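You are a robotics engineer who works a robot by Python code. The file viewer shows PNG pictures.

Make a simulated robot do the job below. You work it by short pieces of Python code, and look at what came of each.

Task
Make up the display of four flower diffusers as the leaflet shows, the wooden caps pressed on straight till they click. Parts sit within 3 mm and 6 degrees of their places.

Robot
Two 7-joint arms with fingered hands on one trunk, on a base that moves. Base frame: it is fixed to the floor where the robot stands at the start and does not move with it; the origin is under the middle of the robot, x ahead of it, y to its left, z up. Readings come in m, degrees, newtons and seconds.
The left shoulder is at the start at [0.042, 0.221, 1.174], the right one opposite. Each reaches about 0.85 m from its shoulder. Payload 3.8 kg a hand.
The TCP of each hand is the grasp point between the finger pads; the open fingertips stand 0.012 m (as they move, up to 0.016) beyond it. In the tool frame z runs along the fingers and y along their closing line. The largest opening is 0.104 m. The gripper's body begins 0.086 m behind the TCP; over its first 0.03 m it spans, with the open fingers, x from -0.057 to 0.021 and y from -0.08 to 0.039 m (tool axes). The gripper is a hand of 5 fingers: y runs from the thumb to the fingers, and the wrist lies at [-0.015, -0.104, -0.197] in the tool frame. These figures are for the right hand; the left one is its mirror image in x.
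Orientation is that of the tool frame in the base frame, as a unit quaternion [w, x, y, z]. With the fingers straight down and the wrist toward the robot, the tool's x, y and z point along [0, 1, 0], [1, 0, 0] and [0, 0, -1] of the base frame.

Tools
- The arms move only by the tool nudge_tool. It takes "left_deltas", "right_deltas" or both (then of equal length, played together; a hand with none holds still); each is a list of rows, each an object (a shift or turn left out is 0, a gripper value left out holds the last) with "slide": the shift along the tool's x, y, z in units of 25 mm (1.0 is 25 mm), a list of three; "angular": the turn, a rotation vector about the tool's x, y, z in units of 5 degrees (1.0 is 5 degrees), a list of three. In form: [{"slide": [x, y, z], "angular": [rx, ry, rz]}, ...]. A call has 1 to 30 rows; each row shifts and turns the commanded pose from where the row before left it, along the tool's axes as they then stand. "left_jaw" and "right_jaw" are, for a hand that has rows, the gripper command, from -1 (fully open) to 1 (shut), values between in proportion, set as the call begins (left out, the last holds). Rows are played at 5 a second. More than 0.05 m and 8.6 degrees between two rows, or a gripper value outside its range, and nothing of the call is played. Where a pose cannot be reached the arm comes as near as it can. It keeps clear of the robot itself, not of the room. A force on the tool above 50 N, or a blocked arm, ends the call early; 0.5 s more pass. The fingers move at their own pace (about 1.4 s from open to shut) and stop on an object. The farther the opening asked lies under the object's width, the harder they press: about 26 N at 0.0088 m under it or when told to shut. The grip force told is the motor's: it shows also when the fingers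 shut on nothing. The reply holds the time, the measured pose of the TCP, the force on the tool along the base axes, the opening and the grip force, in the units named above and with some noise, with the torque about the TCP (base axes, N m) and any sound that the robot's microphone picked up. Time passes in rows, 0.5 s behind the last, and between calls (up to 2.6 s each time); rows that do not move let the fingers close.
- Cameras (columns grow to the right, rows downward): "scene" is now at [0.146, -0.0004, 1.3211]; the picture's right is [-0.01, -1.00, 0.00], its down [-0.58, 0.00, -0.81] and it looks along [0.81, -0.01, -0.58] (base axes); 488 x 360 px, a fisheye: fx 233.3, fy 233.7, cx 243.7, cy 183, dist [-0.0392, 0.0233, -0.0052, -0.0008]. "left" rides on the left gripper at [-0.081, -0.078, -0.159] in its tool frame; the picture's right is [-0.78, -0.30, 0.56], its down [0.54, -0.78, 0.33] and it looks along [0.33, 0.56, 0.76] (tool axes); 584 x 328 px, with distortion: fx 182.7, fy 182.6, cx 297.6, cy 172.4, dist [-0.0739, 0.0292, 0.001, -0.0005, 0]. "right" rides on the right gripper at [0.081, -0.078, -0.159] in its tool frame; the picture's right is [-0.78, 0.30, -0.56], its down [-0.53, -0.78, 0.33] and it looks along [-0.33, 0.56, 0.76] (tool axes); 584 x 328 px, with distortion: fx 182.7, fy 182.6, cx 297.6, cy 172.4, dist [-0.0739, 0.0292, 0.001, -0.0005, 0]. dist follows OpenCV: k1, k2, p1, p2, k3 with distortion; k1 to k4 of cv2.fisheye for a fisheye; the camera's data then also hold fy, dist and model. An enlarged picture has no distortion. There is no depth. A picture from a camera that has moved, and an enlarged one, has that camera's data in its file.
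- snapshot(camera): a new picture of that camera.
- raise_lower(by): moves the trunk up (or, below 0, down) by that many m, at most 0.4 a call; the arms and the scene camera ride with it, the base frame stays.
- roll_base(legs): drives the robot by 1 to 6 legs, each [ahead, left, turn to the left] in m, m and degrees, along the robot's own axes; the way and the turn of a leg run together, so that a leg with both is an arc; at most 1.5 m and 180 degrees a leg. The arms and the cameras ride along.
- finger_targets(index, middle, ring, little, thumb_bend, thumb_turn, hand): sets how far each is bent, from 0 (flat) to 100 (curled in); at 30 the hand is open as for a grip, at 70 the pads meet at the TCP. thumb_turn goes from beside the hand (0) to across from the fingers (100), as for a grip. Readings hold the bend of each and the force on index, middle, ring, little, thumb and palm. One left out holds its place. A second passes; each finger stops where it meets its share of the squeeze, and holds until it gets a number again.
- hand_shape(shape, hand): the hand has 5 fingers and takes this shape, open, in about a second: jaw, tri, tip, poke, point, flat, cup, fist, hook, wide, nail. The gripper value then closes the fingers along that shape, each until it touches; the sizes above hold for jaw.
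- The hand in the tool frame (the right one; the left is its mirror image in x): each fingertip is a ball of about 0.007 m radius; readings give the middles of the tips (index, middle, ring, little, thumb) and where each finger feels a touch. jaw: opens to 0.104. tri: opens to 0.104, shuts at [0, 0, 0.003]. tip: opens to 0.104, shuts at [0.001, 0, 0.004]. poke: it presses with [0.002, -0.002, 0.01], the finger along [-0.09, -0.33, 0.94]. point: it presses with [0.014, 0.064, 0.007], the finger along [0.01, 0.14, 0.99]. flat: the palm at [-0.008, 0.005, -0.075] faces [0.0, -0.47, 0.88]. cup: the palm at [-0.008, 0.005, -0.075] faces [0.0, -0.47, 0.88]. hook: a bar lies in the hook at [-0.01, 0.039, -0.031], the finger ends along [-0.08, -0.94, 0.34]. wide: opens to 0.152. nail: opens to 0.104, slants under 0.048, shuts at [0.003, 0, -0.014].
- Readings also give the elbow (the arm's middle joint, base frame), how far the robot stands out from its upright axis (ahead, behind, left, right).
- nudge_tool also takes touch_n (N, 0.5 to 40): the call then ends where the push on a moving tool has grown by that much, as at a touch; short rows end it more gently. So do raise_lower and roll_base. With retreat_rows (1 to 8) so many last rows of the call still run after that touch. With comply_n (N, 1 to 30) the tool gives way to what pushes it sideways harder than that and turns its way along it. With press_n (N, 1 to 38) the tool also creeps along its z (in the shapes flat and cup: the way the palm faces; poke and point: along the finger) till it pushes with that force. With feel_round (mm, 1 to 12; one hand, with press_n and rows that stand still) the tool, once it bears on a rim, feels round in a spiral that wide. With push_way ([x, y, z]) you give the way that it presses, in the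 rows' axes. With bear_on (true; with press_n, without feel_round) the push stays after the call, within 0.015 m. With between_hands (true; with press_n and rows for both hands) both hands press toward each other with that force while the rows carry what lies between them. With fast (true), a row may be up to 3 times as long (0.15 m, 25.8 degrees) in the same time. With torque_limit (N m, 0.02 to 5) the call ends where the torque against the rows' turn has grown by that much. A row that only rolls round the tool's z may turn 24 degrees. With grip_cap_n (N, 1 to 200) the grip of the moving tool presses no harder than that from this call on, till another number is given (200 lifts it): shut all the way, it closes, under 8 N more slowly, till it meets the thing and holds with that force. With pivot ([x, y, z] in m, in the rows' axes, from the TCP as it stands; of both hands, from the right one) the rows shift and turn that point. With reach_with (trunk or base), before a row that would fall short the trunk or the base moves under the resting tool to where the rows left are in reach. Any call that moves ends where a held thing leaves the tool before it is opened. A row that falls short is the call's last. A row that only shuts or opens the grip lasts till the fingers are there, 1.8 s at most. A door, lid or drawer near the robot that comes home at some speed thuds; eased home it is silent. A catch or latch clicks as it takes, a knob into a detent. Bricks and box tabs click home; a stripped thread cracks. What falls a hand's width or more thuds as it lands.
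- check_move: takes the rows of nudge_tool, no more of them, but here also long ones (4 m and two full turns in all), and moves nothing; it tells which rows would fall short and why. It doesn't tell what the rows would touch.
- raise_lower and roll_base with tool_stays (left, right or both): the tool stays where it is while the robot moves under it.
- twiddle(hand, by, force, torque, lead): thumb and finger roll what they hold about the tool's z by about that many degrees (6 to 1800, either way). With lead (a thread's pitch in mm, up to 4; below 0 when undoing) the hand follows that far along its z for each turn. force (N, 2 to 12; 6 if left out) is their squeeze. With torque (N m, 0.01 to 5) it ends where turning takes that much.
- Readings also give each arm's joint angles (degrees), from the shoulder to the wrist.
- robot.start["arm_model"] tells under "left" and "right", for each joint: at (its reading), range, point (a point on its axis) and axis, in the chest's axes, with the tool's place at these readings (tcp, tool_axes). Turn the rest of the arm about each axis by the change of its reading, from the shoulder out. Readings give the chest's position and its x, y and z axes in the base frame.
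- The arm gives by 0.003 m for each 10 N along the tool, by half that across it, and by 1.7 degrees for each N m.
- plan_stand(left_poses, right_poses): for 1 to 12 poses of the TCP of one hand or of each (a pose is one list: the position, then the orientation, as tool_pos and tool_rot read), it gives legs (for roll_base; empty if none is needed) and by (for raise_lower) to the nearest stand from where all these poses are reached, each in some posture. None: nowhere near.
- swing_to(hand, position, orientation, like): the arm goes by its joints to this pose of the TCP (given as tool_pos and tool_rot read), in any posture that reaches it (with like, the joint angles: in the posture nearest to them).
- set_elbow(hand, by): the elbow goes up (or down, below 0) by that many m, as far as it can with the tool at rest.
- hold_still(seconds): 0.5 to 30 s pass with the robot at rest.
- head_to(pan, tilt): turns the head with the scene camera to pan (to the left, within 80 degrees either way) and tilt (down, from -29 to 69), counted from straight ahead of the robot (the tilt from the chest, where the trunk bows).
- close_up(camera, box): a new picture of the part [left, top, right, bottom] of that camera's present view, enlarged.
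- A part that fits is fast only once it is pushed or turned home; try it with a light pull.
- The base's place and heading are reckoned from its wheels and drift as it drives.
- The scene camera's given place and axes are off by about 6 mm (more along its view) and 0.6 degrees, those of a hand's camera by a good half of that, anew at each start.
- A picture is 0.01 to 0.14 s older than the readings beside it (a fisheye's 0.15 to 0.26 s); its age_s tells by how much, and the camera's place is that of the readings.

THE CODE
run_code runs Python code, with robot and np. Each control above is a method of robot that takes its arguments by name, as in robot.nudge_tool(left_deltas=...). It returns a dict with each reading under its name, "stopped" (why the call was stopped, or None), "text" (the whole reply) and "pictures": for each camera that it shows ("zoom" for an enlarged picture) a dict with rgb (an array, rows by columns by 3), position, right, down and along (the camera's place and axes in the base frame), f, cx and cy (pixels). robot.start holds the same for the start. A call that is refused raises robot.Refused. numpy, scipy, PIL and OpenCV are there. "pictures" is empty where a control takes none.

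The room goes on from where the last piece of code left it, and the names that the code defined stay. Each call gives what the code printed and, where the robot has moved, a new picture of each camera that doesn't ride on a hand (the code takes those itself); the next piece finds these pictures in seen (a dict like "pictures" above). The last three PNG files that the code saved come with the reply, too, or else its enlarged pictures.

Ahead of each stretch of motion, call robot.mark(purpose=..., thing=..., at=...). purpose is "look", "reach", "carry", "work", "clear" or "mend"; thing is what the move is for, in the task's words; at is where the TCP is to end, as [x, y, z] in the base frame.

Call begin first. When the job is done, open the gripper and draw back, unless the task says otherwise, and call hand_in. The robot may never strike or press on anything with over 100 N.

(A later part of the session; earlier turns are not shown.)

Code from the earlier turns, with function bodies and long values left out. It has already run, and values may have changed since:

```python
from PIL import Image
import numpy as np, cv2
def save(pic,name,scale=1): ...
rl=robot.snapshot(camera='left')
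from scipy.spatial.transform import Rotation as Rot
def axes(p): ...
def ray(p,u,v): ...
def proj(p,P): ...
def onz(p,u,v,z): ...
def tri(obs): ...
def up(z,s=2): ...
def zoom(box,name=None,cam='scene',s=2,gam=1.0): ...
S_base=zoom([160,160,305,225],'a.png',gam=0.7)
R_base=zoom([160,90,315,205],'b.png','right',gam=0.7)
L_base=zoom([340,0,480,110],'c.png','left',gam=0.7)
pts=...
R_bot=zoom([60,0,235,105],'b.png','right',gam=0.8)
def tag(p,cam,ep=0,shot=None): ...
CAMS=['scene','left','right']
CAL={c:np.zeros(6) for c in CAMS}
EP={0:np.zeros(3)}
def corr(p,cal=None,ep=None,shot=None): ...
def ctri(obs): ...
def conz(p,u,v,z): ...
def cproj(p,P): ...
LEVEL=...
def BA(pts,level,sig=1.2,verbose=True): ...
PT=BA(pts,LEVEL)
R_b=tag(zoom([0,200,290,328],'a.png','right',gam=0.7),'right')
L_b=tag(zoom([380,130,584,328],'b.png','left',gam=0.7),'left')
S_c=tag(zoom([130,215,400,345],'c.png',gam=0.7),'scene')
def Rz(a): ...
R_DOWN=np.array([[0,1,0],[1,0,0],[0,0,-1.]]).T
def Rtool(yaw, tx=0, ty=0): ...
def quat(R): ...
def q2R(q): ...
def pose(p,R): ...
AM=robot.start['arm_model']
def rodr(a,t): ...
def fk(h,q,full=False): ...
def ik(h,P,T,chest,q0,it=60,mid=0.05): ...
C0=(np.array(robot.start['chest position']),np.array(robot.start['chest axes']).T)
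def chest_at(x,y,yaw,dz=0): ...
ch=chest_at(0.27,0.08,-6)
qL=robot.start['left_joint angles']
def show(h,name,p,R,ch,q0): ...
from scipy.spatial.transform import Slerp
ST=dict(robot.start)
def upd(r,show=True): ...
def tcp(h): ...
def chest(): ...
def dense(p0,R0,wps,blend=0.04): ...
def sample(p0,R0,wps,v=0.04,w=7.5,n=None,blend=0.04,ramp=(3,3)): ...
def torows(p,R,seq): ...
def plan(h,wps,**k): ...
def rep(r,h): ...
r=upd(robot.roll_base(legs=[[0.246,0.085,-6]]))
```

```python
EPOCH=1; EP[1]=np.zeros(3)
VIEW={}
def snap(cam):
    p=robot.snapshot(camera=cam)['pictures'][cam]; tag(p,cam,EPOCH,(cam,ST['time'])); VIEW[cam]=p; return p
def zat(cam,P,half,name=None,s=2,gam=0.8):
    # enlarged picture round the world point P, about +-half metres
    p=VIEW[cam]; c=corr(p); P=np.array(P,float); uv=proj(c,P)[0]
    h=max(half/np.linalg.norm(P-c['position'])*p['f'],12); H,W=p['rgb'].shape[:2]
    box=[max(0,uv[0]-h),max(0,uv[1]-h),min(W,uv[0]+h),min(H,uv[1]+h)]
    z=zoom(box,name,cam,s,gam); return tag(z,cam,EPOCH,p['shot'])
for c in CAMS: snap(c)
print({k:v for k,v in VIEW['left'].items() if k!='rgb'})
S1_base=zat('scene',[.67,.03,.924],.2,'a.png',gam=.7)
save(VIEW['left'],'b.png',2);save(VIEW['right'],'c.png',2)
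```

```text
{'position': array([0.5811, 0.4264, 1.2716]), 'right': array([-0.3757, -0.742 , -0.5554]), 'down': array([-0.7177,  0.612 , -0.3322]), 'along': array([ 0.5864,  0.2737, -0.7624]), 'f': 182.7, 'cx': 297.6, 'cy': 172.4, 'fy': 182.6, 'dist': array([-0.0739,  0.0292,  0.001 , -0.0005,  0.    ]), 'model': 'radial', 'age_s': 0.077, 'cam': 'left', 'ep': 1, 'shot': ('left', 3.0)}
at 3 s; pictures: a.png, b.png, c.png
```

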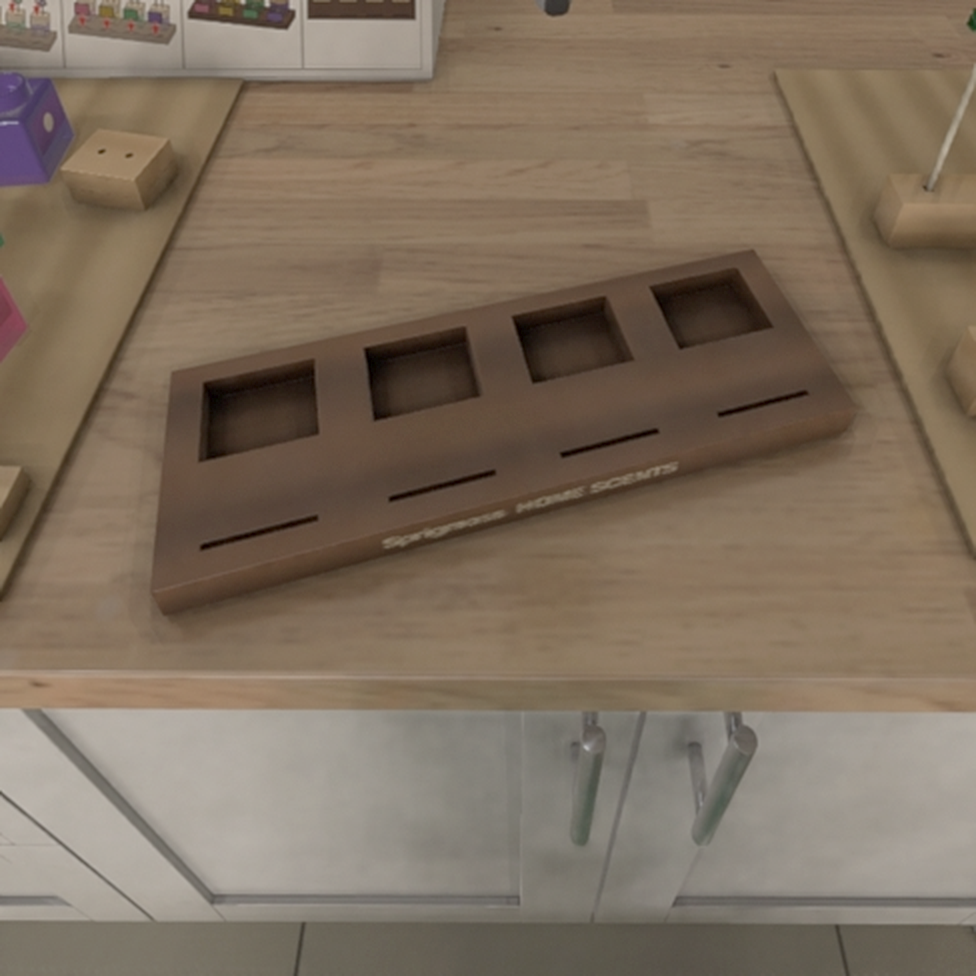

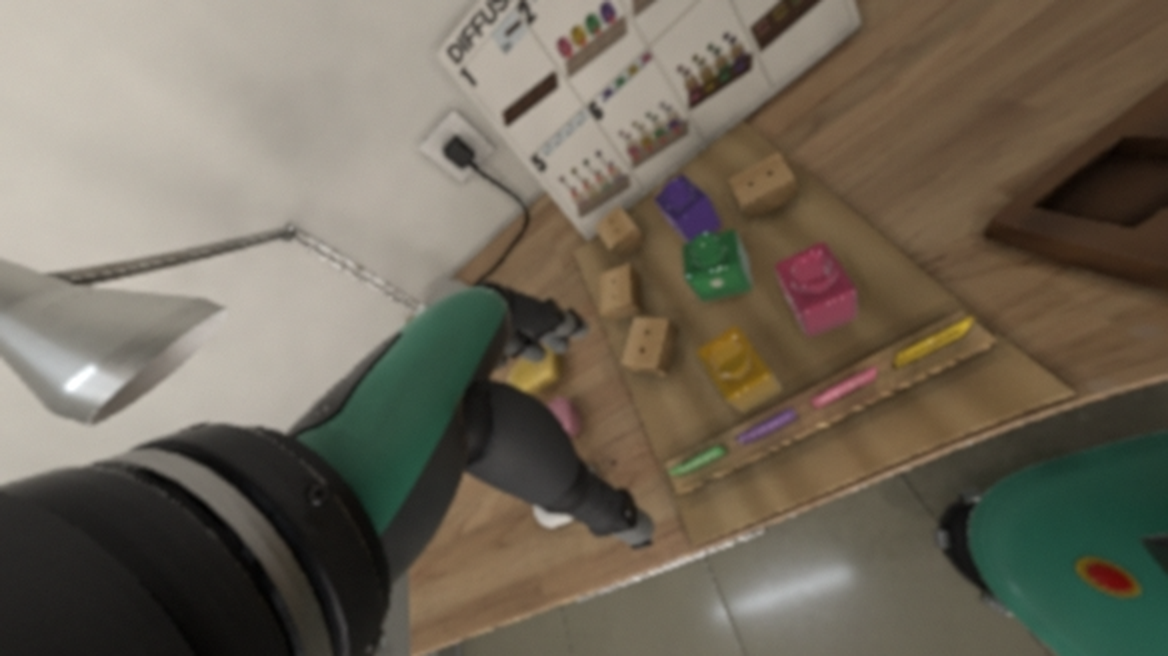

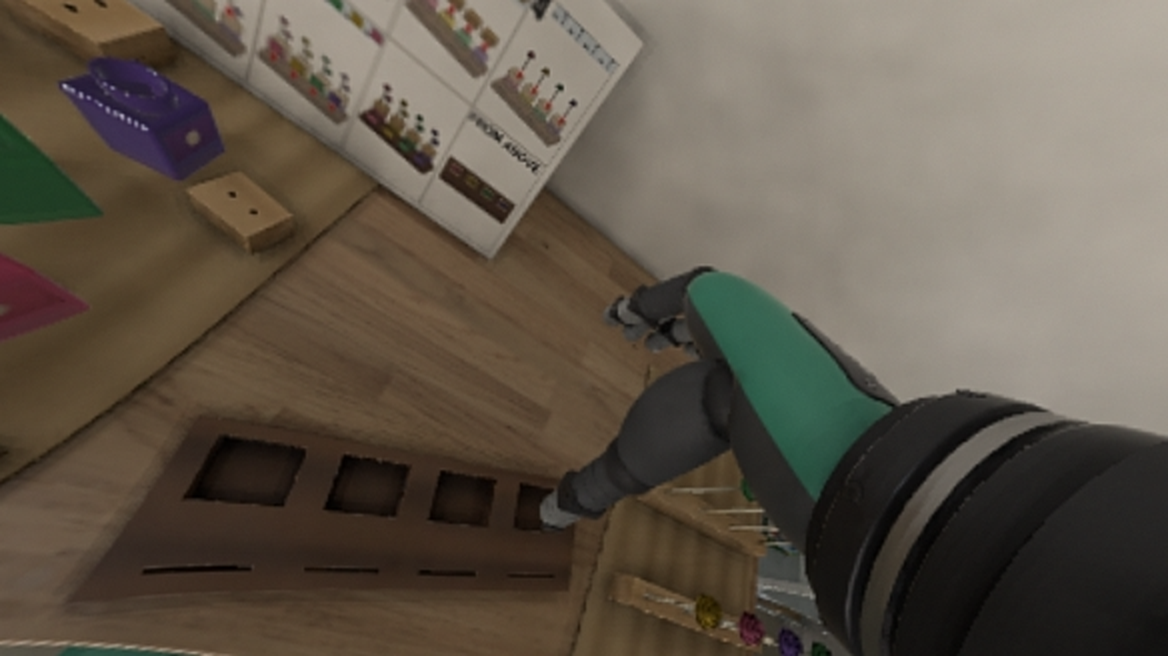

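```python
from scipy.ndimage import map_coordinates, gaussian_filter
print([robot.snapshot(camera='left')['pictures']['left']['position'] for i in range(3)])
PAR={};PRI={};FAC=[]
def addpar(n,v,sig=None,mean=None):
    PAR[n]=np.array(v,float); PRI[n]=(np.array(v if mean is None else mean,float),np.ones(len(v))*(1e3 if sig is None else np.array(sig,float)))
for c in CAMS:
    s=1 if c=='scene' else .6
    addpar('cal_'+c,CAL[c],s*np.array([np.radians(.4)]*3+[.004,.004,.006]),np.zeros(6))
addpar('ep0',[0,0,0],[.004,.004,.008]); addpar('ep1',[0,0,0],[1e-7]*3)
def picpars(p):
    sn=('shot',)+tuple(p['shot'][:1])+(str(p['shot'][1]),)
    if sn not in PAR: addpar(sn,np.zeros(6),[np.radians(.08)]*3+[.0004]*3)
    return ['cal_'+p['cam'],sn,'ep%d'%p['ep']]
def rv(v):
    t=np.linalg.norm(v); return rodr(v/t,t) if t>1e-12 else np.eye(3)
def campose(p,A=None):
    A=PAR if A is None else A
    if 'R0' not in p: p['R0']=axes(p)
    a,b,e=[A[n] for n in picpars(p)]; R=p['R0']
    pos=p['position']+R@a[3:]+b[3:]; R=rv(b[:3])@R@rv(a[:3]); Z=rv(np.array([0,0,e[2]]))
    return Z@pos+np.array([e[0],e[1],0]),Z@R
def corr(p):
    pos,R=campose(p); q=dict(p); q.update(position=pos,right=R[:,0],down=R[:,1],along=R[:,2]); q.pop('R0',None); return q
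def pj(p,P,A=None):
    pos,R=campose(p,A); c=(np.atleast_2d(P)-pos)@R
    return np.stack([p['cx']+p['f']*c[:,0]/c[:,2],p['cy']+p['f']*c[:,1]/c[:,2]],1)
def fres(f,A):
    if 'raw' in f: return f['raw'](A)
    d=pj(f['pic'],f['fn'](A),A)-f['uv']
    return ((d*f['n']).sum(1) if f.get('n') is not None else d.ravel())/f['sig']
def addfac(pic,pars,fn,uv,n=None,sig=1.,name=None):
    f=dict(pic=pic,pars=list(pars)+picpars(pic),fn=fn,uv=np.atleast_2d(np.array(uv,float)),n=n,sig=sig,name=name); FAC.append(f); return f
def solve(free=None,it=6,facs=None):
    facs=FAC if facs is None else facs
    if free is not None: facs=[f for f in facs if any(n in free for n in f['pars'])]
    names=[n for n in PAR if (free is None or n in free) and any(n in f['pars'] for f in facs)]
    off={};N=0
    for n in names: off[n]=N;N+=len(PAR[n])
    for k in range(it):
        H=np.zeros((N,N));g=np.zeros(N);al=[]
        for f in facs:
            r=fres(f,PAR); al.append(r); w=1/(1+(r/1.5)**2) if k>1 else 1/np.sqrt(1+(r/3)**2); ids=[];J=[]
            for n in dict.fromkeys(f['pars']):
                if n not in off: continue
                for i in range(len(PAR[n])):
                    o=PAR[n][i];PAR[n][i]=o+1e-6;J.append((fres(f,PAR)-r)/1e-6);PAR[n][i]=o;ids.append(off[n]+i)
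            J=np.array(J); H[np.ix_(ids,ids)]+=(J*w)@J.T; g[ids]+=(J*w)@r
        for n in names:
            m,s=PRI[n]; i=np.arange(off[n],off[n]+len(m)); H[i,i]+=1/s**2; g[i]+=(PAR[n]-m)/s**2
        d=-np.linalg.solve(H,g)
        for n in names: PAR[n]+=d[off[n]:off[n]+len(PAR[n])]
    C=np.sqrt(np.diag(np.linalg.inv(H))); global SD; SD={n:C[off[n]:off[n]+len(PAR[n])] for n in names}
    al=np.concatenate(al); return round(float(np.median(np.abs(al))),2),round(float(np.mean(np.abs(al)>3)),3)
def showcal():
    for c in CAMS: print(c,np.degrees(PAR['cal_'+c][:3]),PAR['cal_'+c][3:]*1000,'+-',np.round(SD.get('cal_'+c,np.zeros(6))[3:]*1000,1))
def addpt(k,p,u,v,sig=1.2):
    n='pt_'+k
    addfac(p,[n],lambda A,n=n:A[n],[u,v],sig=sig,name=k)
for k,o in pts.items():
    if k in LEVEL[0]: continue
    addpar('pt_'+k,PT[k])
    for p,u,v in o: addpt(k,p,u,v)
for g in LEVEL[1:]:
    ns=['pt_'+k for k in g]; FAC.append(dict(pars=ns,raw=lambda A,ns=ns:(np.array([A[n][2] for n in ns])-np.mean([A[n][2] for n in ns]))/.0003,name='level'))
# stand: frame at the middle of the pocket row, x to the back, y to the left
addpar('stand',[.698,.033,.9243,np.radians(8.95)])
addpar('sdim',[.0863,.0585,.046,-.0683,.0525,.003,.0345,-.080,.1755]) # pitch,pocket w,d,slot x,len,wid,back,front,half len
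def SW(P,A=None):
    s=(PAR if A is None else A)['stand']; return np.array(P,float)@rv(np.array([0,0,s[3]])).T+s[:3]
def rect(x0,x1,y0,y1,z=0): 
    c=[[x0,y0,z],[x1,y0,z],[x1,y1,z],[x0,y1,z]]; return [[c[i],c[(i+1)%4]] for i in range(4)]
def stand_segs(A):
    pt,w,d,sx,sl,sw,b,f,hl=A['sdim']; S=[]
    for i in range(4): y=(1.5-i)*pt; S+=rect(-d/2,d/2,y-w/2,y+w/2)
    for i in range(4): y=(1.5-i)*pt; S+=rect(sx-sw/2,sx+sw/2,y-sl/2,y+sl/2)
    S+=rect(f,b,-hl,hl)
    return SW(S,A)
def overlay(p,segs=None,name='a.png',P=None,facs=(),gam=.7,crop=None,sc=1):
    im=(255*(p['rgb']/255.)**gam).astype(np.uint8).copy()
    if sc!=1: im=cv2.resize(im,None,fx=sc,fy=sc,interpolation=cv2.INTER_CUBIC)
    T=lambda a:tuple(int(round(((x+.5)*sc-.5)*16)) for x in np.clip(a,-2e4,2e4))
    if segs is not None:
        for s in segs:
            a,b=pj(p,s); cv2.line(im,T(a),T(b),(0,255,255),1,cv2.LINE_AA,4)
    if P is not None:
        for a in pj(p,P): cv2.circle(im,T(a),40,(255,0,0),1,cv2.LINE_AA,4)
    for f in facs:
        if f is None: continue
        for a in f['uv']: cv2.circle(im,T(a),16,(255,255,0),-1,cv2.LINE_AA,4)
    if crop is not None: im=im[int(crop[1]*sc):int(crop[3]*sc),int(crop[0]*sc):int(crop[2]*sc)]
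    if name: Image.fromarray(im).save(name)
    return im
def findedges(p,segfn,use=None,ns=5,rng=6,thr=.012,pol=None,trim=.15,A=None,mask=None):
    if 'lg' not in p: p['lg']=[gaussian_filter(np.log(p['rgb'][...,c].astype(float)+25),1.0) for c in range(3)] if False else [gaussian_filter(p['rgb'][...,c].astype(np.float32),1.0) for c in range(3)]
    S=segfn(PAR); H,W=p['rgb'].shape[:2]; I=[];Tt=[];U=[];Nn=[]
    for i in (range(len(S)) if use is None else use):
        a,b=pj(p,S[i]); L=np.linalg.norm(b-a)
        if L<4: continue
        e=(b-a)/L; n=np.array([-e[1],e[0]]); m=max(1,min(ns,int(L/8)))
        for t in trim+(1-2*trim)*(np.arange(m)+.5)/m:
            c=pj(p,S[i][0]*(1-t)+S[i][1]*t)[0]
            if not(rng+6<c[0]<W-rng-6 and rng+6<c[1]<H-rng-6): continue
            if mask is not None and not mask(c): continue
            hw=min(6,L*(1-2*trim)/m/2); ds=np.arange(-rng-1,rng+1.01,.25); ts=np.linspace(-hw,hw,7)
            X=c+ds[:,None,None]*n+ts[None,:,None]*e
            pr=np.stack([map_coordinates(g,[X[...,1],X[...,0]],order=1).mean(1) for g in p['lg']],1)
            G=(pr[8:]-pr[:-8])/2/(pr.mean()+20); dd=ds[4:-4]
            g=np.linalg.norm(G,axis=1)/1.732
            if pol is not None and pol(i) is not None: g=g*(np.sign(G.sum(1))==pol(i))
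            k=np.argmax(g*(1-.3*(dd/rng)**2))
            while 0<k<len(g)-1 and max(g[k-1],g[k+1])>g[k]: k+=1 if g[k+1]>g[k-1] else -1
            if k in(0,len(g)-1) or g[k]<thr: continue
            lo=k;hi=k
            while lo>0 and g[lo-1]>.7*g[k] and g[lo-1]<=g[lo]: lo-=1
            while hi<len(g)-1 and g[hi+1]>.7*g[k] and g[hi+1]<=g[hi]: hi+=1
            w=g[lo:hi+1]-.7*g[k]; d=(dd[lo:hi+1]*w).sum()/w.sum()
            I.append(i);Tt.append(t);U.append(c+d*n);Nn.append(n)
    return np.array(I,int),np.array(Tt),np.array(U),np.array(Nn)
def addedges(p,pars,segfn,name,sig=1.5,**k):
    FAC[:]=[f for f in FAC if not(f.get('pic') is p and f['name']==name)]
    I,T,U,N=findedges(p,segfn,**k)
    if len(I)==0: return None
    def fn(A): S=segfn(A); return S[I,0]*(1-T[:,None])+S[I,1]*T[:,None]
    f=addfac(p,pars,fn,U,N,sig,name); f['I']=I; return f
R1_base=zat('right',[.67,.08,.924],.2)
L1_base=zat('left',[.66,.17,.924],.09)
for p,n in ((S1_base,'a.png'),(R1_base,'b.png'),(L1_base,'c.png')): overlay(p,stand_segs(PAR),n)
```

```text
[array([0.5811, 0.4264, 1.2716]), array([0.5811, 0.4264, 1.2716]), array([0.5811, 0.4264, 1.2716])]
at 3 s; pictures: a.png, b.png, c.png
```

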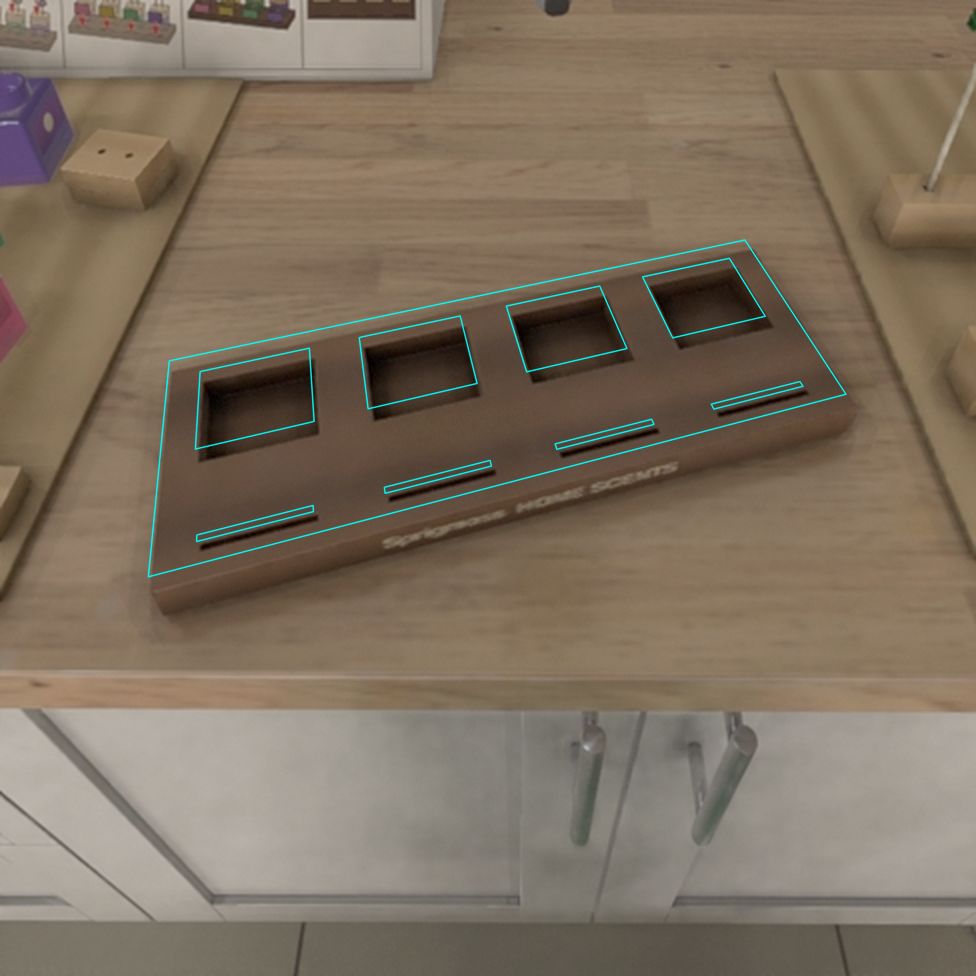

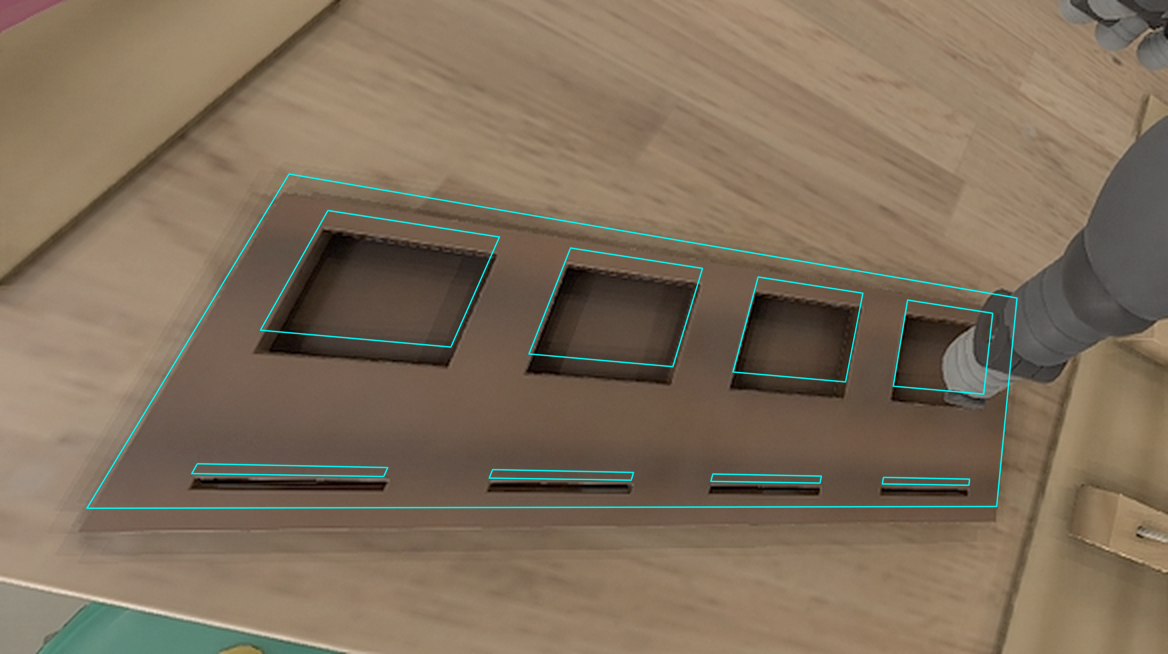

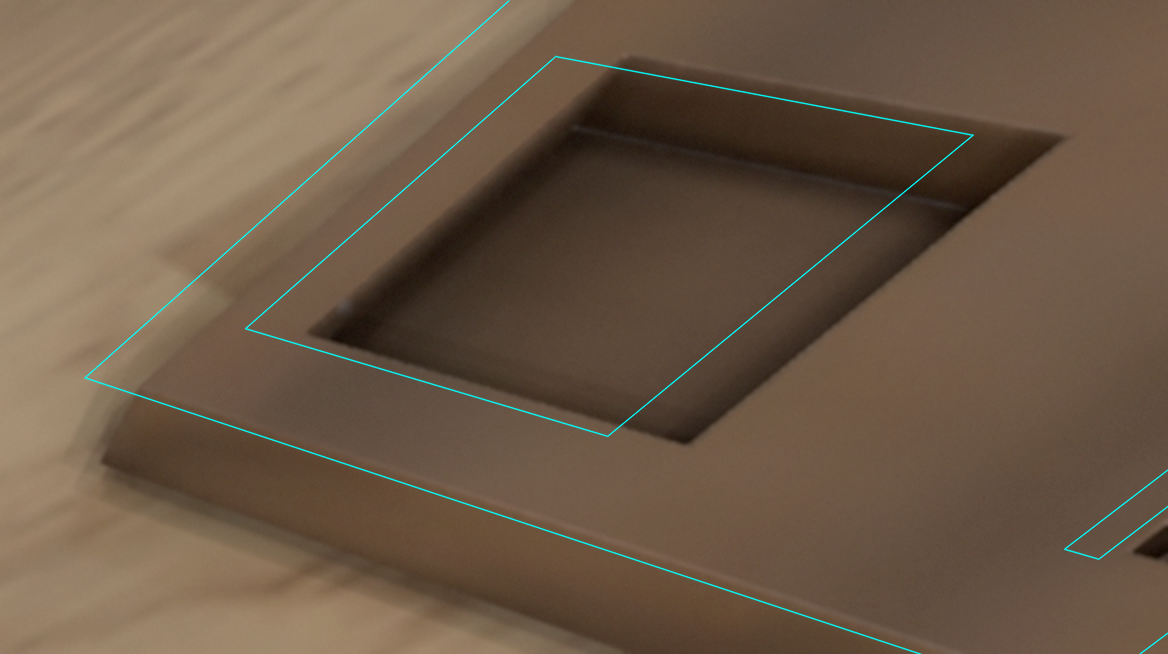

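```python
def spt(k):
    def fn(A):
        pt,w,d,sx,sl,sw,b,f,hl=A['sdim']
        if k[0]=='p':
            y=(2.5-int(k[1]))*pt; return SW([d/2*(1 if k[3]=='b' else -1),y+w/2*(1 if k[4]=='l' else -1),0],A)
        if k[0]=='s':
            y=(2.5-int(k[1]))*pt; return SW([sx,y+sl/2*(1 if k[3]=='l' else -1),0],A)
        return SW([b if 'back' in k else f,hl*(1 if k[1]=='L' else -1),0],A)
    return fn
for k in LEVEL[0]:
    for p,u,v in pts[k]: addfac(p,['stand','sdim'],spt(k),[u,v],sig=1.5,name='man')
man={id(S1_base):(S1_base,dict(p1_bl=(203,382),p1_br=(316,359),p1_fr=(319,434),p1_fl=(198,462),p4_bl=(650,286),p4_br=(738,267),p4_fr=(773,327),p4_fl=(680,349),s1_l=(200,548),s1_r=(317,518),s4_l=(718,415),s4_r=(808,393))),
id(R1_base):(R1_base,dict(p1_bl=(323,229),p1_br=(496,254),p1_fr=(448,367),p1_fl=(253,353),p3_bl=(757,292),p3_fr=(845,398),s1_l=(191,484),s1_r=(385,486),s4_l=(881,490),s4_r=(968,492))),
id(L1_base):(L1_base,dict(p1_bl=(304,332),p1_br=(627,53),p1_fr=(1074,136),p1_fl=(688,446)))}
for p,d in man.values():
    for k,uv in d.items(): addfac(p,['stand','sdim'],spt(k),uv,sig=2. if p is not L1_base else 4,name='man')
PRI['ep0']=(np.zeros(3),np.array([.01,.01,.01]))
print(solve(it=8)); showcal(); print(PAR['ep0'],PAR['stand'],PAR['sdim'])
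S1_bot=zat('scene',[.85,.40,.93],.15,'a.png')
L1_bot=zat('left',[.83,.39,.93],.16,'b.png')
R1_bot=zat('right',[.95,.25,.95],.2,'c.png')
```

```text
(0.21, 0.0)
scene [ 0.1128 -0.1227 -0.287 ] [ 4.2063 -3.3412 10.0869] +- [2.4 2.  2.5]
left [-0.0111  0.0019 -0.2271] [-1.8241 -0.1232 -0.6327] +- [2.  2.  2.4]
right [-0.3242  0.1054  0.1349] [-1.7185  2.2093 -1.1111] +- [2.  1.7 2.4]
[-0.0069 -0.0025 -0.0005] [0.69   0.0309 0.9249 0.1543] [ 0.0861  0.0585  0.0462 -0.0656  0.0524  0.003   0.0342 -0.0798  0.1756]
at 3 s; pictures: a.png, b.png, c.png
```

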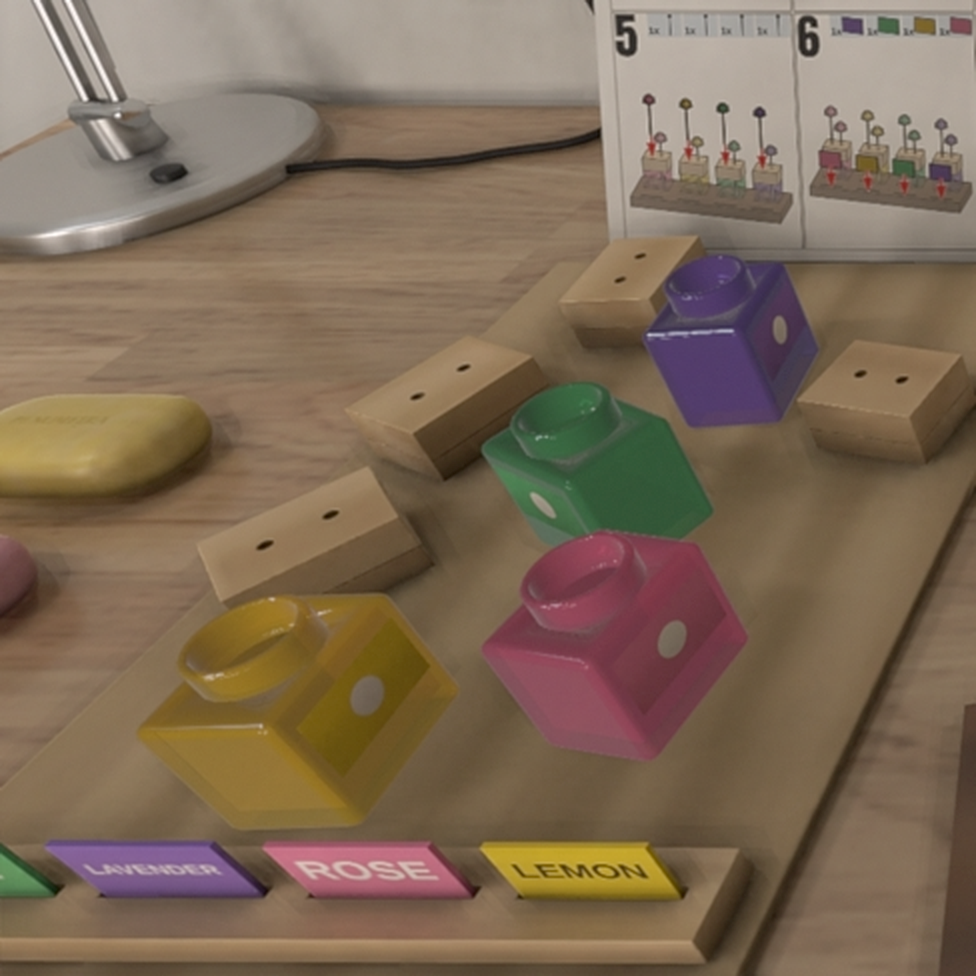

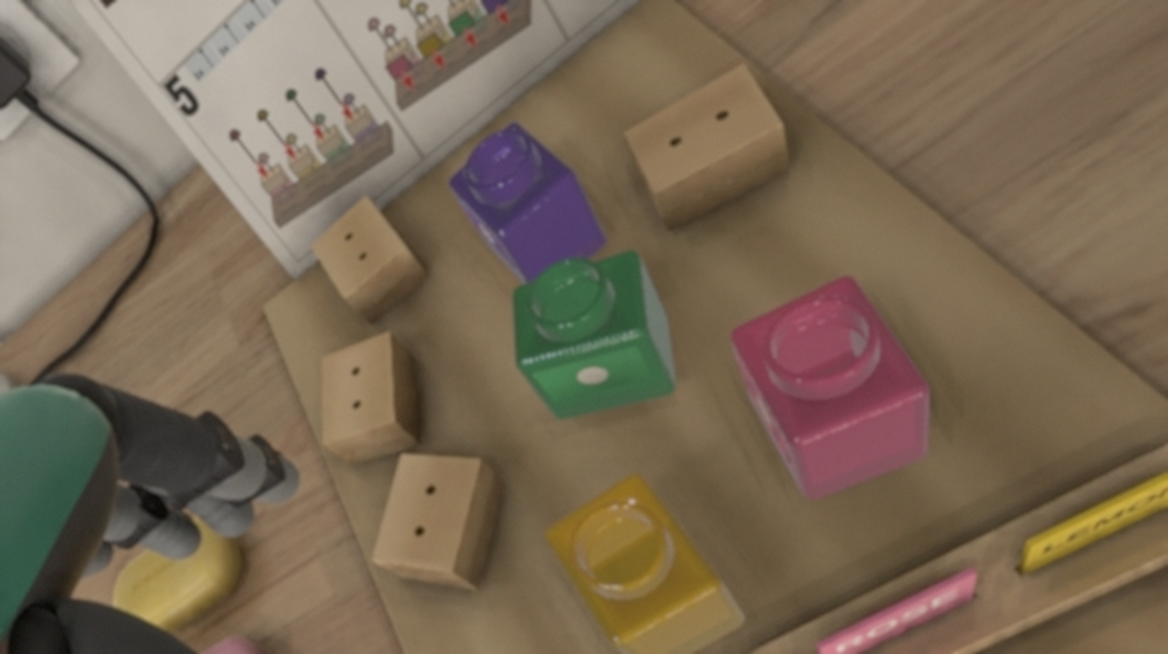

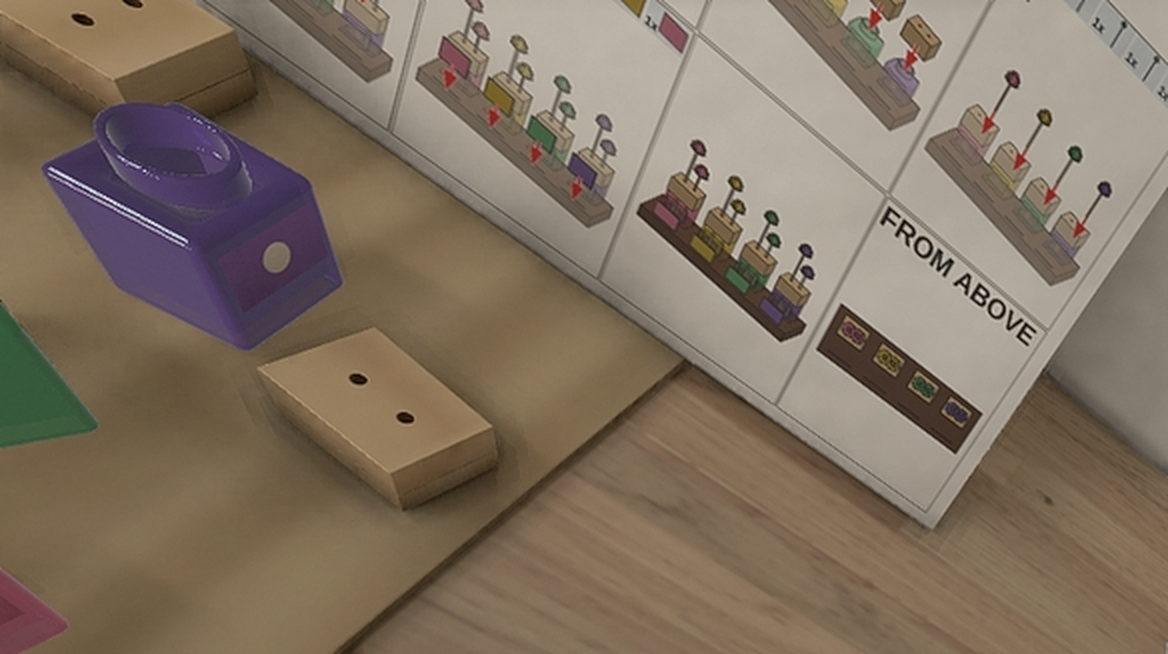

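```python
def blob(p,u,v,r=9,dark=True):
    g=p['rgb'].astype(float).mean(2); H,W=g.shape
    for _ in range(3):
        x0,y0=int(round(u))-r,int(round(v))-r
        if x0<0 or y0<0 or x0+2*r>=W or y0+2*r>=H: return u,v
        w=g[y0:y0+2*r+1,x0:x0+2*r+1]; w=-w if dark else w
        t=(np.median(np.r_[w[0],w[-1],w[:,0],w[:,-1]])+np.percentile(w,98))/2
        m=np.clip(w-t,0,None); m=np.minimum(m,m.max()*.4); yy,xx=np.mgrid[:2*r+1,:2*r+1]
        u=x0+(m*xx).sum()/m.sum(); v=y0+(m*yy).sum()/m.sum()
    return u,v
new={'capA_h1':[(S1_bot,860,374),(L1_bot,675,141),(R1_bot,358,379)],'capA_h2':[(S1_bot,902,380),(L1_bot,722,115),(R1_bot,405,417)],
'capB_h1':[(S1_bot,620,280),(L1_bot,362,256),(R1_bot,84,19)],'capB_h2':[(S1_bot,640,256),(L1_bot,348,237)],
'capC_h1':[(S1_bot,417,397),(L1_bot,356,404)],'capC_h2':[(S1_bot,463,367),(L1_bot,355,371)],
'capD_h1':[(S1_bot,264,545),(L1_bot,419,531)],'capD_h2':[(S1_bot,331,514),(L1_bot,430,490)]}
addpar('pt_capD_h1',[.79,.495,.935])
for k,o in new.items():
    for p,u,v in o: addpt(k,p,*blob(p,u,v,13),sig=.8)
for k,o in {'pink_dot':[(S1_bot,672,639)],'yel_dot':[(S1_bot,367,695)],'pur_dot':[(S1_bot,780,330),(R1_bot,276,257)],'grn_dot':[(S1_bot,543,505),(L1_bot,592,375)],
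 'knot2':[(R1_bot,1047,498)],'leaf_a':[(R1_bot,889,193)],'leaf_b':[(R1_bot,779,403)],'leaf_d':[(R1_bot,1012,79)],'leaf_e':[(R1_bot,1104,189)],'leaf_f':[(S1_bot,649,100),(L1_bot,234,135)],'leaf_g':[(S1_bot,759,112),(L1_bot,320,74)],
 'lemon_tl':[(S1_bot,481,844)],'lemon_tr':[(S1_bot,650,843)],'rose_tl':[(S1_bot,262,843)],'rose_tr':[(S1_bot,431,843)],'lav_tl':[(S1_bot,45,842)],'lav_tr':[(S1_bot,214,842)]}.items():
    for p,u,v in o: addpt(k,p,u,v,sig=1.5)
print(solve(it=6))
STUSE=list(range(16))+[16+4*i+j for i in range(4) for j in range(4)]
def stand_edges(p,use=None,rng=4,**k):
    return addedges(p,['stand','sdim'],stand_segs,'stand',use=list(range(16)) if use is None else use,rng=rng,ns=4,**k)
for p in (S_base,R_base,L_base,S1_base,R1_base,L1_base): stand_edges(p,rng=4 if p is not L1_base else 8,sig=1.5 if p is not L1_base else 4)
print(solve(it=6)); showcal(); print(PAR['ep0'],PAR['stand'],PAR['sdim'])
for k in PAR:
    if isinstance(k,str) and k.startswith('pt_') and ('cap' in k or 'dot' in k): print(k,PAR[k],SD[k]*1000)
zat('left',[.735,.36,.94],.05,'a.png'); zat('left',[.915,.39,.94],.05,'b.png'); zat('scene',[.735,.34,.94],.05,'c.png');
```

```text
(0.25, 0.002)
(0.2, 0.001)
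scene [ 0.0122 -0.1762 -0.3141] [ 4.6393 -3.5911 10.1856] +- [2.4 1.9 2.4]
left [-0.041   0.1258 -0.1683] [-1.9077 -0.0788 -0.729 ] +- [2.  2.  2.4]
right [-0.4159  0.0464  0.0395] [-1.8454  2.2424 -0.9718] +- [2.  1.7 2.4]
[-0.0053 -0.0019 -0.0011] [0.6893 0.0312 0.9252 0.1548] [ 0.0858  0.0586  0.0462 -0.0655  0.0523  0.003   0.034  -0.0794  0.175 ]
pt_capA_h1 [0.8774 0.2976 0.9352] [3.3775 1.955  4.0692]
pt_capA_h2 [0.8711 0.2771 0.9352] [3.3248 1.8986 4.0683]
pt_capB_h1 [0.9671 0.4447 0.9352] [4.1521 2.7705 4.0866]
pt_capB_h2 [0.9883 0.4441 0.9351] [4.366  2.7947 4.0896]
pt_capC_h1 [0.8815 0.4952 0.9351] [3.557  3.0427 4.0855]
pt_capC_h2 [0.9008 0.4856 0.9351] [3.6956 2.9899 4.0867]
pt_capD_h2 [0.8079 0.4871 0.9351] [3.0184 2.9328 4.0803]
pt_pink_dot [0.7238 0.316  0.9413] [2.4669 1.9454 4.0247]
pt_yel_dot [0.7099 0.4117 0.9413] [2.4422 2.4297 4.0241]
pt_pur_dot [0.9075 0.3424 0.9414] [3.6789 2.181  4.0238]
pt_grn_dot [0.7982 0.3971 0.9414] [2.9083 2.3393 4.0143]
pt_capD_h1 [0.7932 0.5025 0.9351] [2.9674 3.0647 4.1285]
at 3 s; pictures: a.png, b.png, c.png
```

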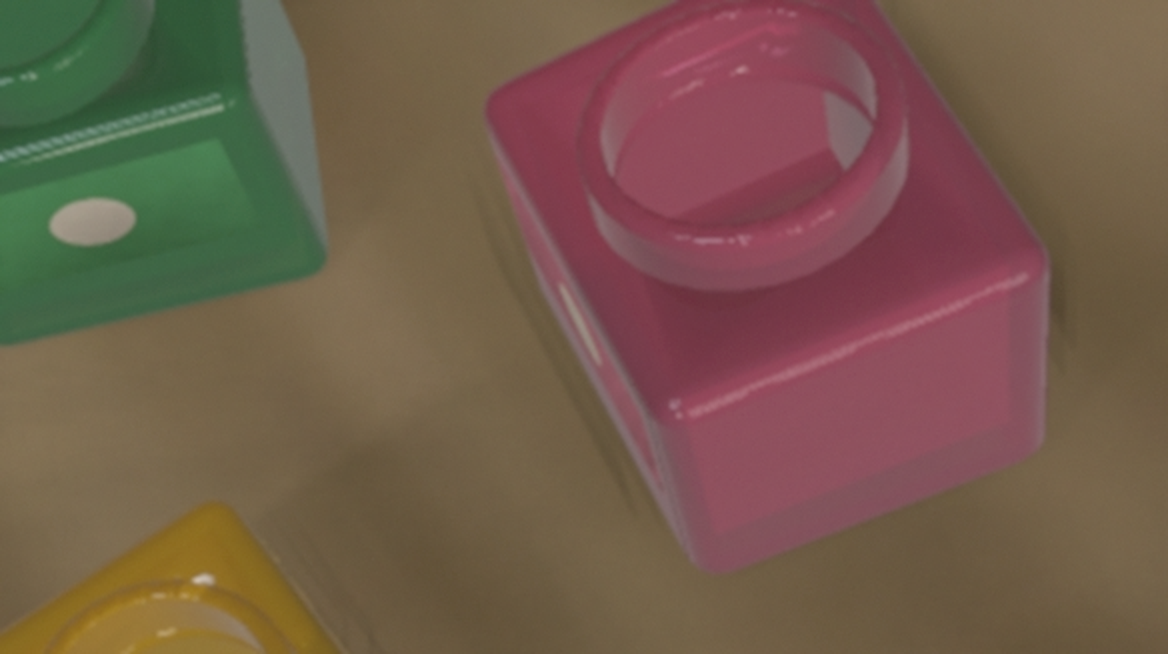

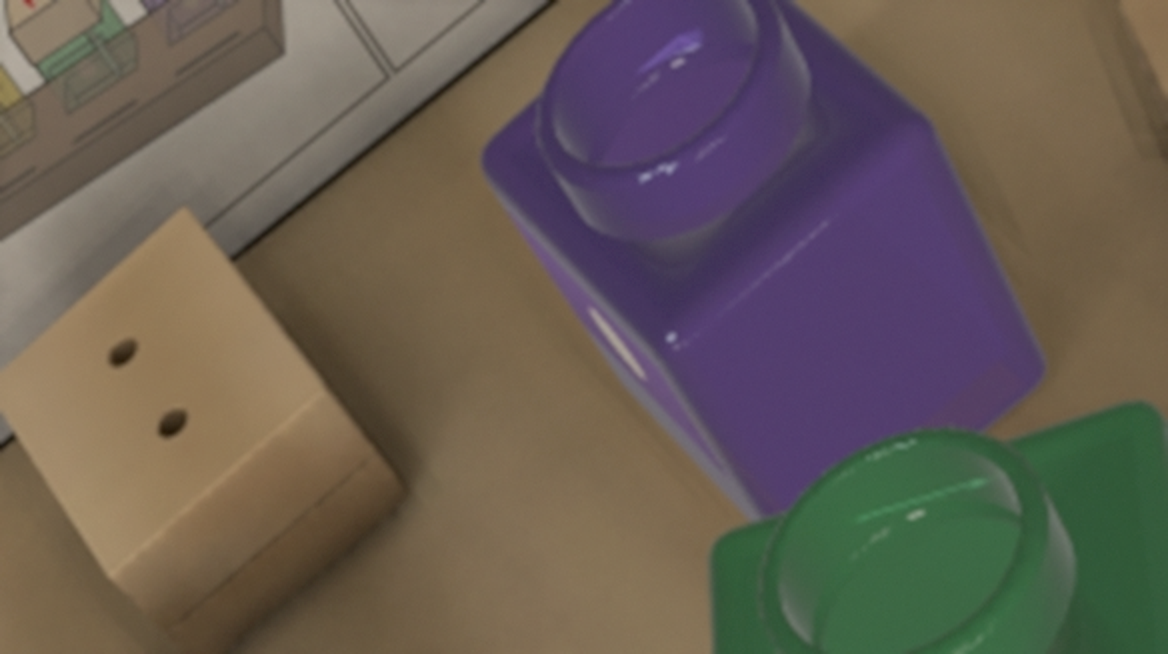

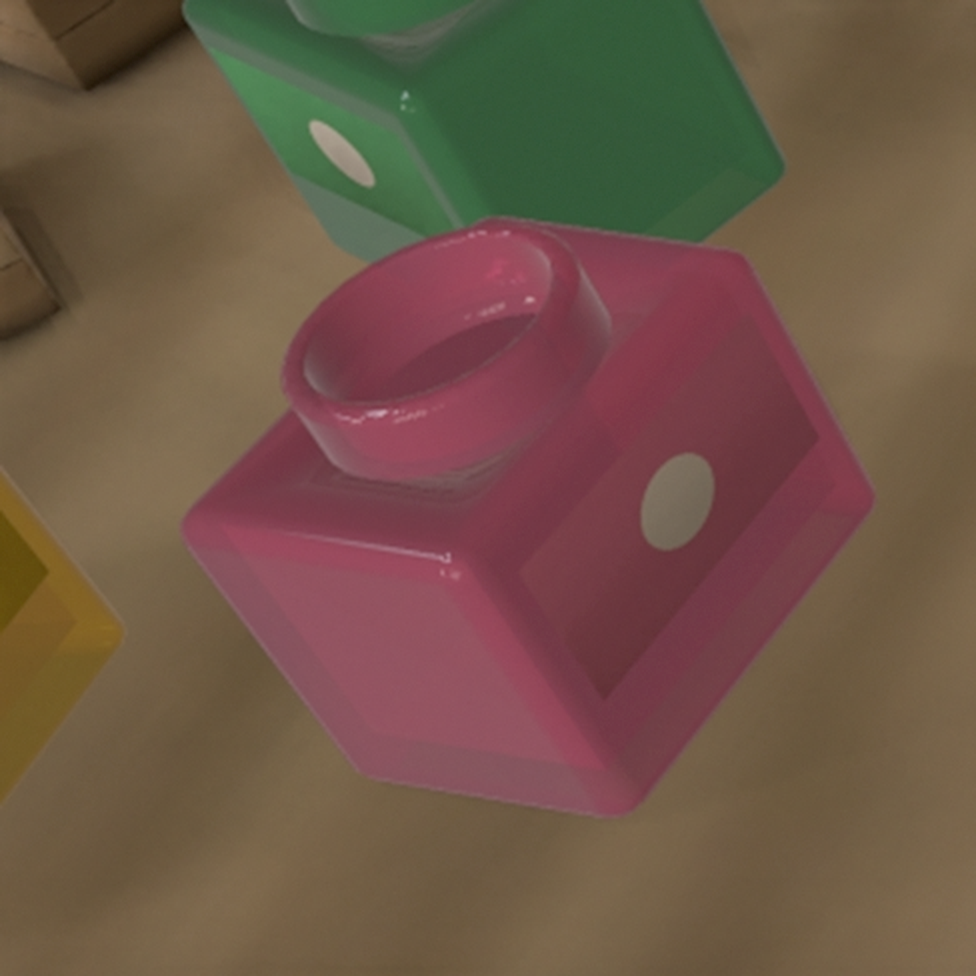

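```python
import itertools
def boxsil(c,R,h,r,cam,allvis=False):
    # c middle, R axes, h half sizes, r edge radius; gives 12 edges and which of them show
    S=[];vis=[];hi=np.array(h)-r; o=R.T@(cam-c)
    for a in range(3):
        b,d=[i for i in range(3) if i!=a]
        for sb in(-1,1):
            for sd in(-1,1):
                m=np.zeros(3);m[b]=sb*hi[b];m[d]=sd*hi[d]; e=np.zeros(3);e[a]=hi[a]
                vb=sb*o[b]>h[b]; vd=sd*o[d]>h[d]
                n=np.cross(e,o-m); n/=np.linalg.norm(n); out=np.zeros(3);out[b]=sb;out[d]=sd
                if n@out<0:n=-n
                if vb and vd: n=out/1.414
                S.append([m-e+r*n,m+e+r*n]); vis.append(2 if vb and vd else 1 if vb or vd else 0)
    return np.array(S)@R.T+c,np.array(vis)
def objpose(v): return v[:3],rv(np.array([v[4],v[5],0]))@rv(np.array([0,0,v[3]]))
addpar('bdim',[.022,.028,.058,.003,.0185,.072],[.002,.002,.003,.0005,.002,.003]) # half depth, half width, body height, radius, neck r, neck top
addpar('cdim',[.022,.028,.031,.0107],[.002,.002,.002,.002])
def bot_model(c,R,A,cam):
    a,b,h,r,nr,nt=A['bdim']; S,v=boxsil(c+R[:,2]*h/2,R,[a,b,h/2],r,cam)
    t=np.linspace(0,2*np.pi,25); C=np.stack([nr*np.cos(t),nr*np.sin(t),0*t+nt-.001],1)@R.T+c
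    return np.concatenate([S,np.stack([C[:-1],C[1:]],1)]),v
def cap_model(c,R,A,cam):   # c: middle of the top
    a,b,h,hs=A['cdim']; return boxsil(c-R[:,2]*h/2,R,[a,b,h/2],0.0003,cam)
def segfn_of(n,p):
    mod=bot_model if n.startswith('b_') else cap_model; cam=campose(p)[0]
    return lambda A: mod(*objpose(A[n]),A,cam)[0]
def visible(n,p,kinds=(1,)):
    mod=bot_model if n.startswith('b_') else cap_model
    v=mod(*objpose(PAR[n]),PAR,campose(p)[0])[1]; return [i for i in range(12) if v[i] in kinds]
SG=[1,1,1,1,1e-5,1e-5]
for n,k,yaw in [('b_pink','pink_dot',74.5),('b_yel','yel_dot',87),('b_pur','pur_dot',90),('b_grn','grn_dot',-37)]:
    d=PAR['pt_'+k]; a=np.radians(yaw); addpar(n,[d[0]+.022*np.cos(a),d[1]+.022*np.sin(a),.904,a,0,0],SG)
for k in 'ABCD':
    a,b=PAR[f'pt_cap{k}_h1'],PAR[f'pt_cap{k}_h2']; d=a-b; addpar('c_'+k,list((a+b)/2)+[np.arctan2(d[1],d[0])-np.pi/2,0,0],SG)
    def hres(A,k=k):
        c,R=objpose(A['c_'+k]); s=A['cdim'][3]; return np.r_[A[f'pt_cap{k}_h1']-c-s*R[:,1],A[f'pt_cap{k}_h2']-c+s*R[:,1]]/.0001
    FAC.append(dict(pars=['c_'+k,'cdim',f'pt_cap{k}_h1',f'pt_cap{k}_h2'],raw=hres,name='holes'))
OBJ=['b_pink','b_yel','b_pur','b_grn','c_A','c_B','c_C','c_D']
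def allsegs(p,objs):
    out=[]
    for n in objs:
        S=segfn_of(n,p)(PAR); out+=list(S[visible(n,p,(1,) if n[0]=='b' else (1,2))])+list(S[12:])
    return out
for p,n in ((S1_bot,'a.png'),(L1_bot,'b.png'),(R_bot,'c.png')): overlay(p,allsegs(p,OBJ),n,gam=.8)
```

```text
at 3 s; pictures: a.png, b.png, c.png
```

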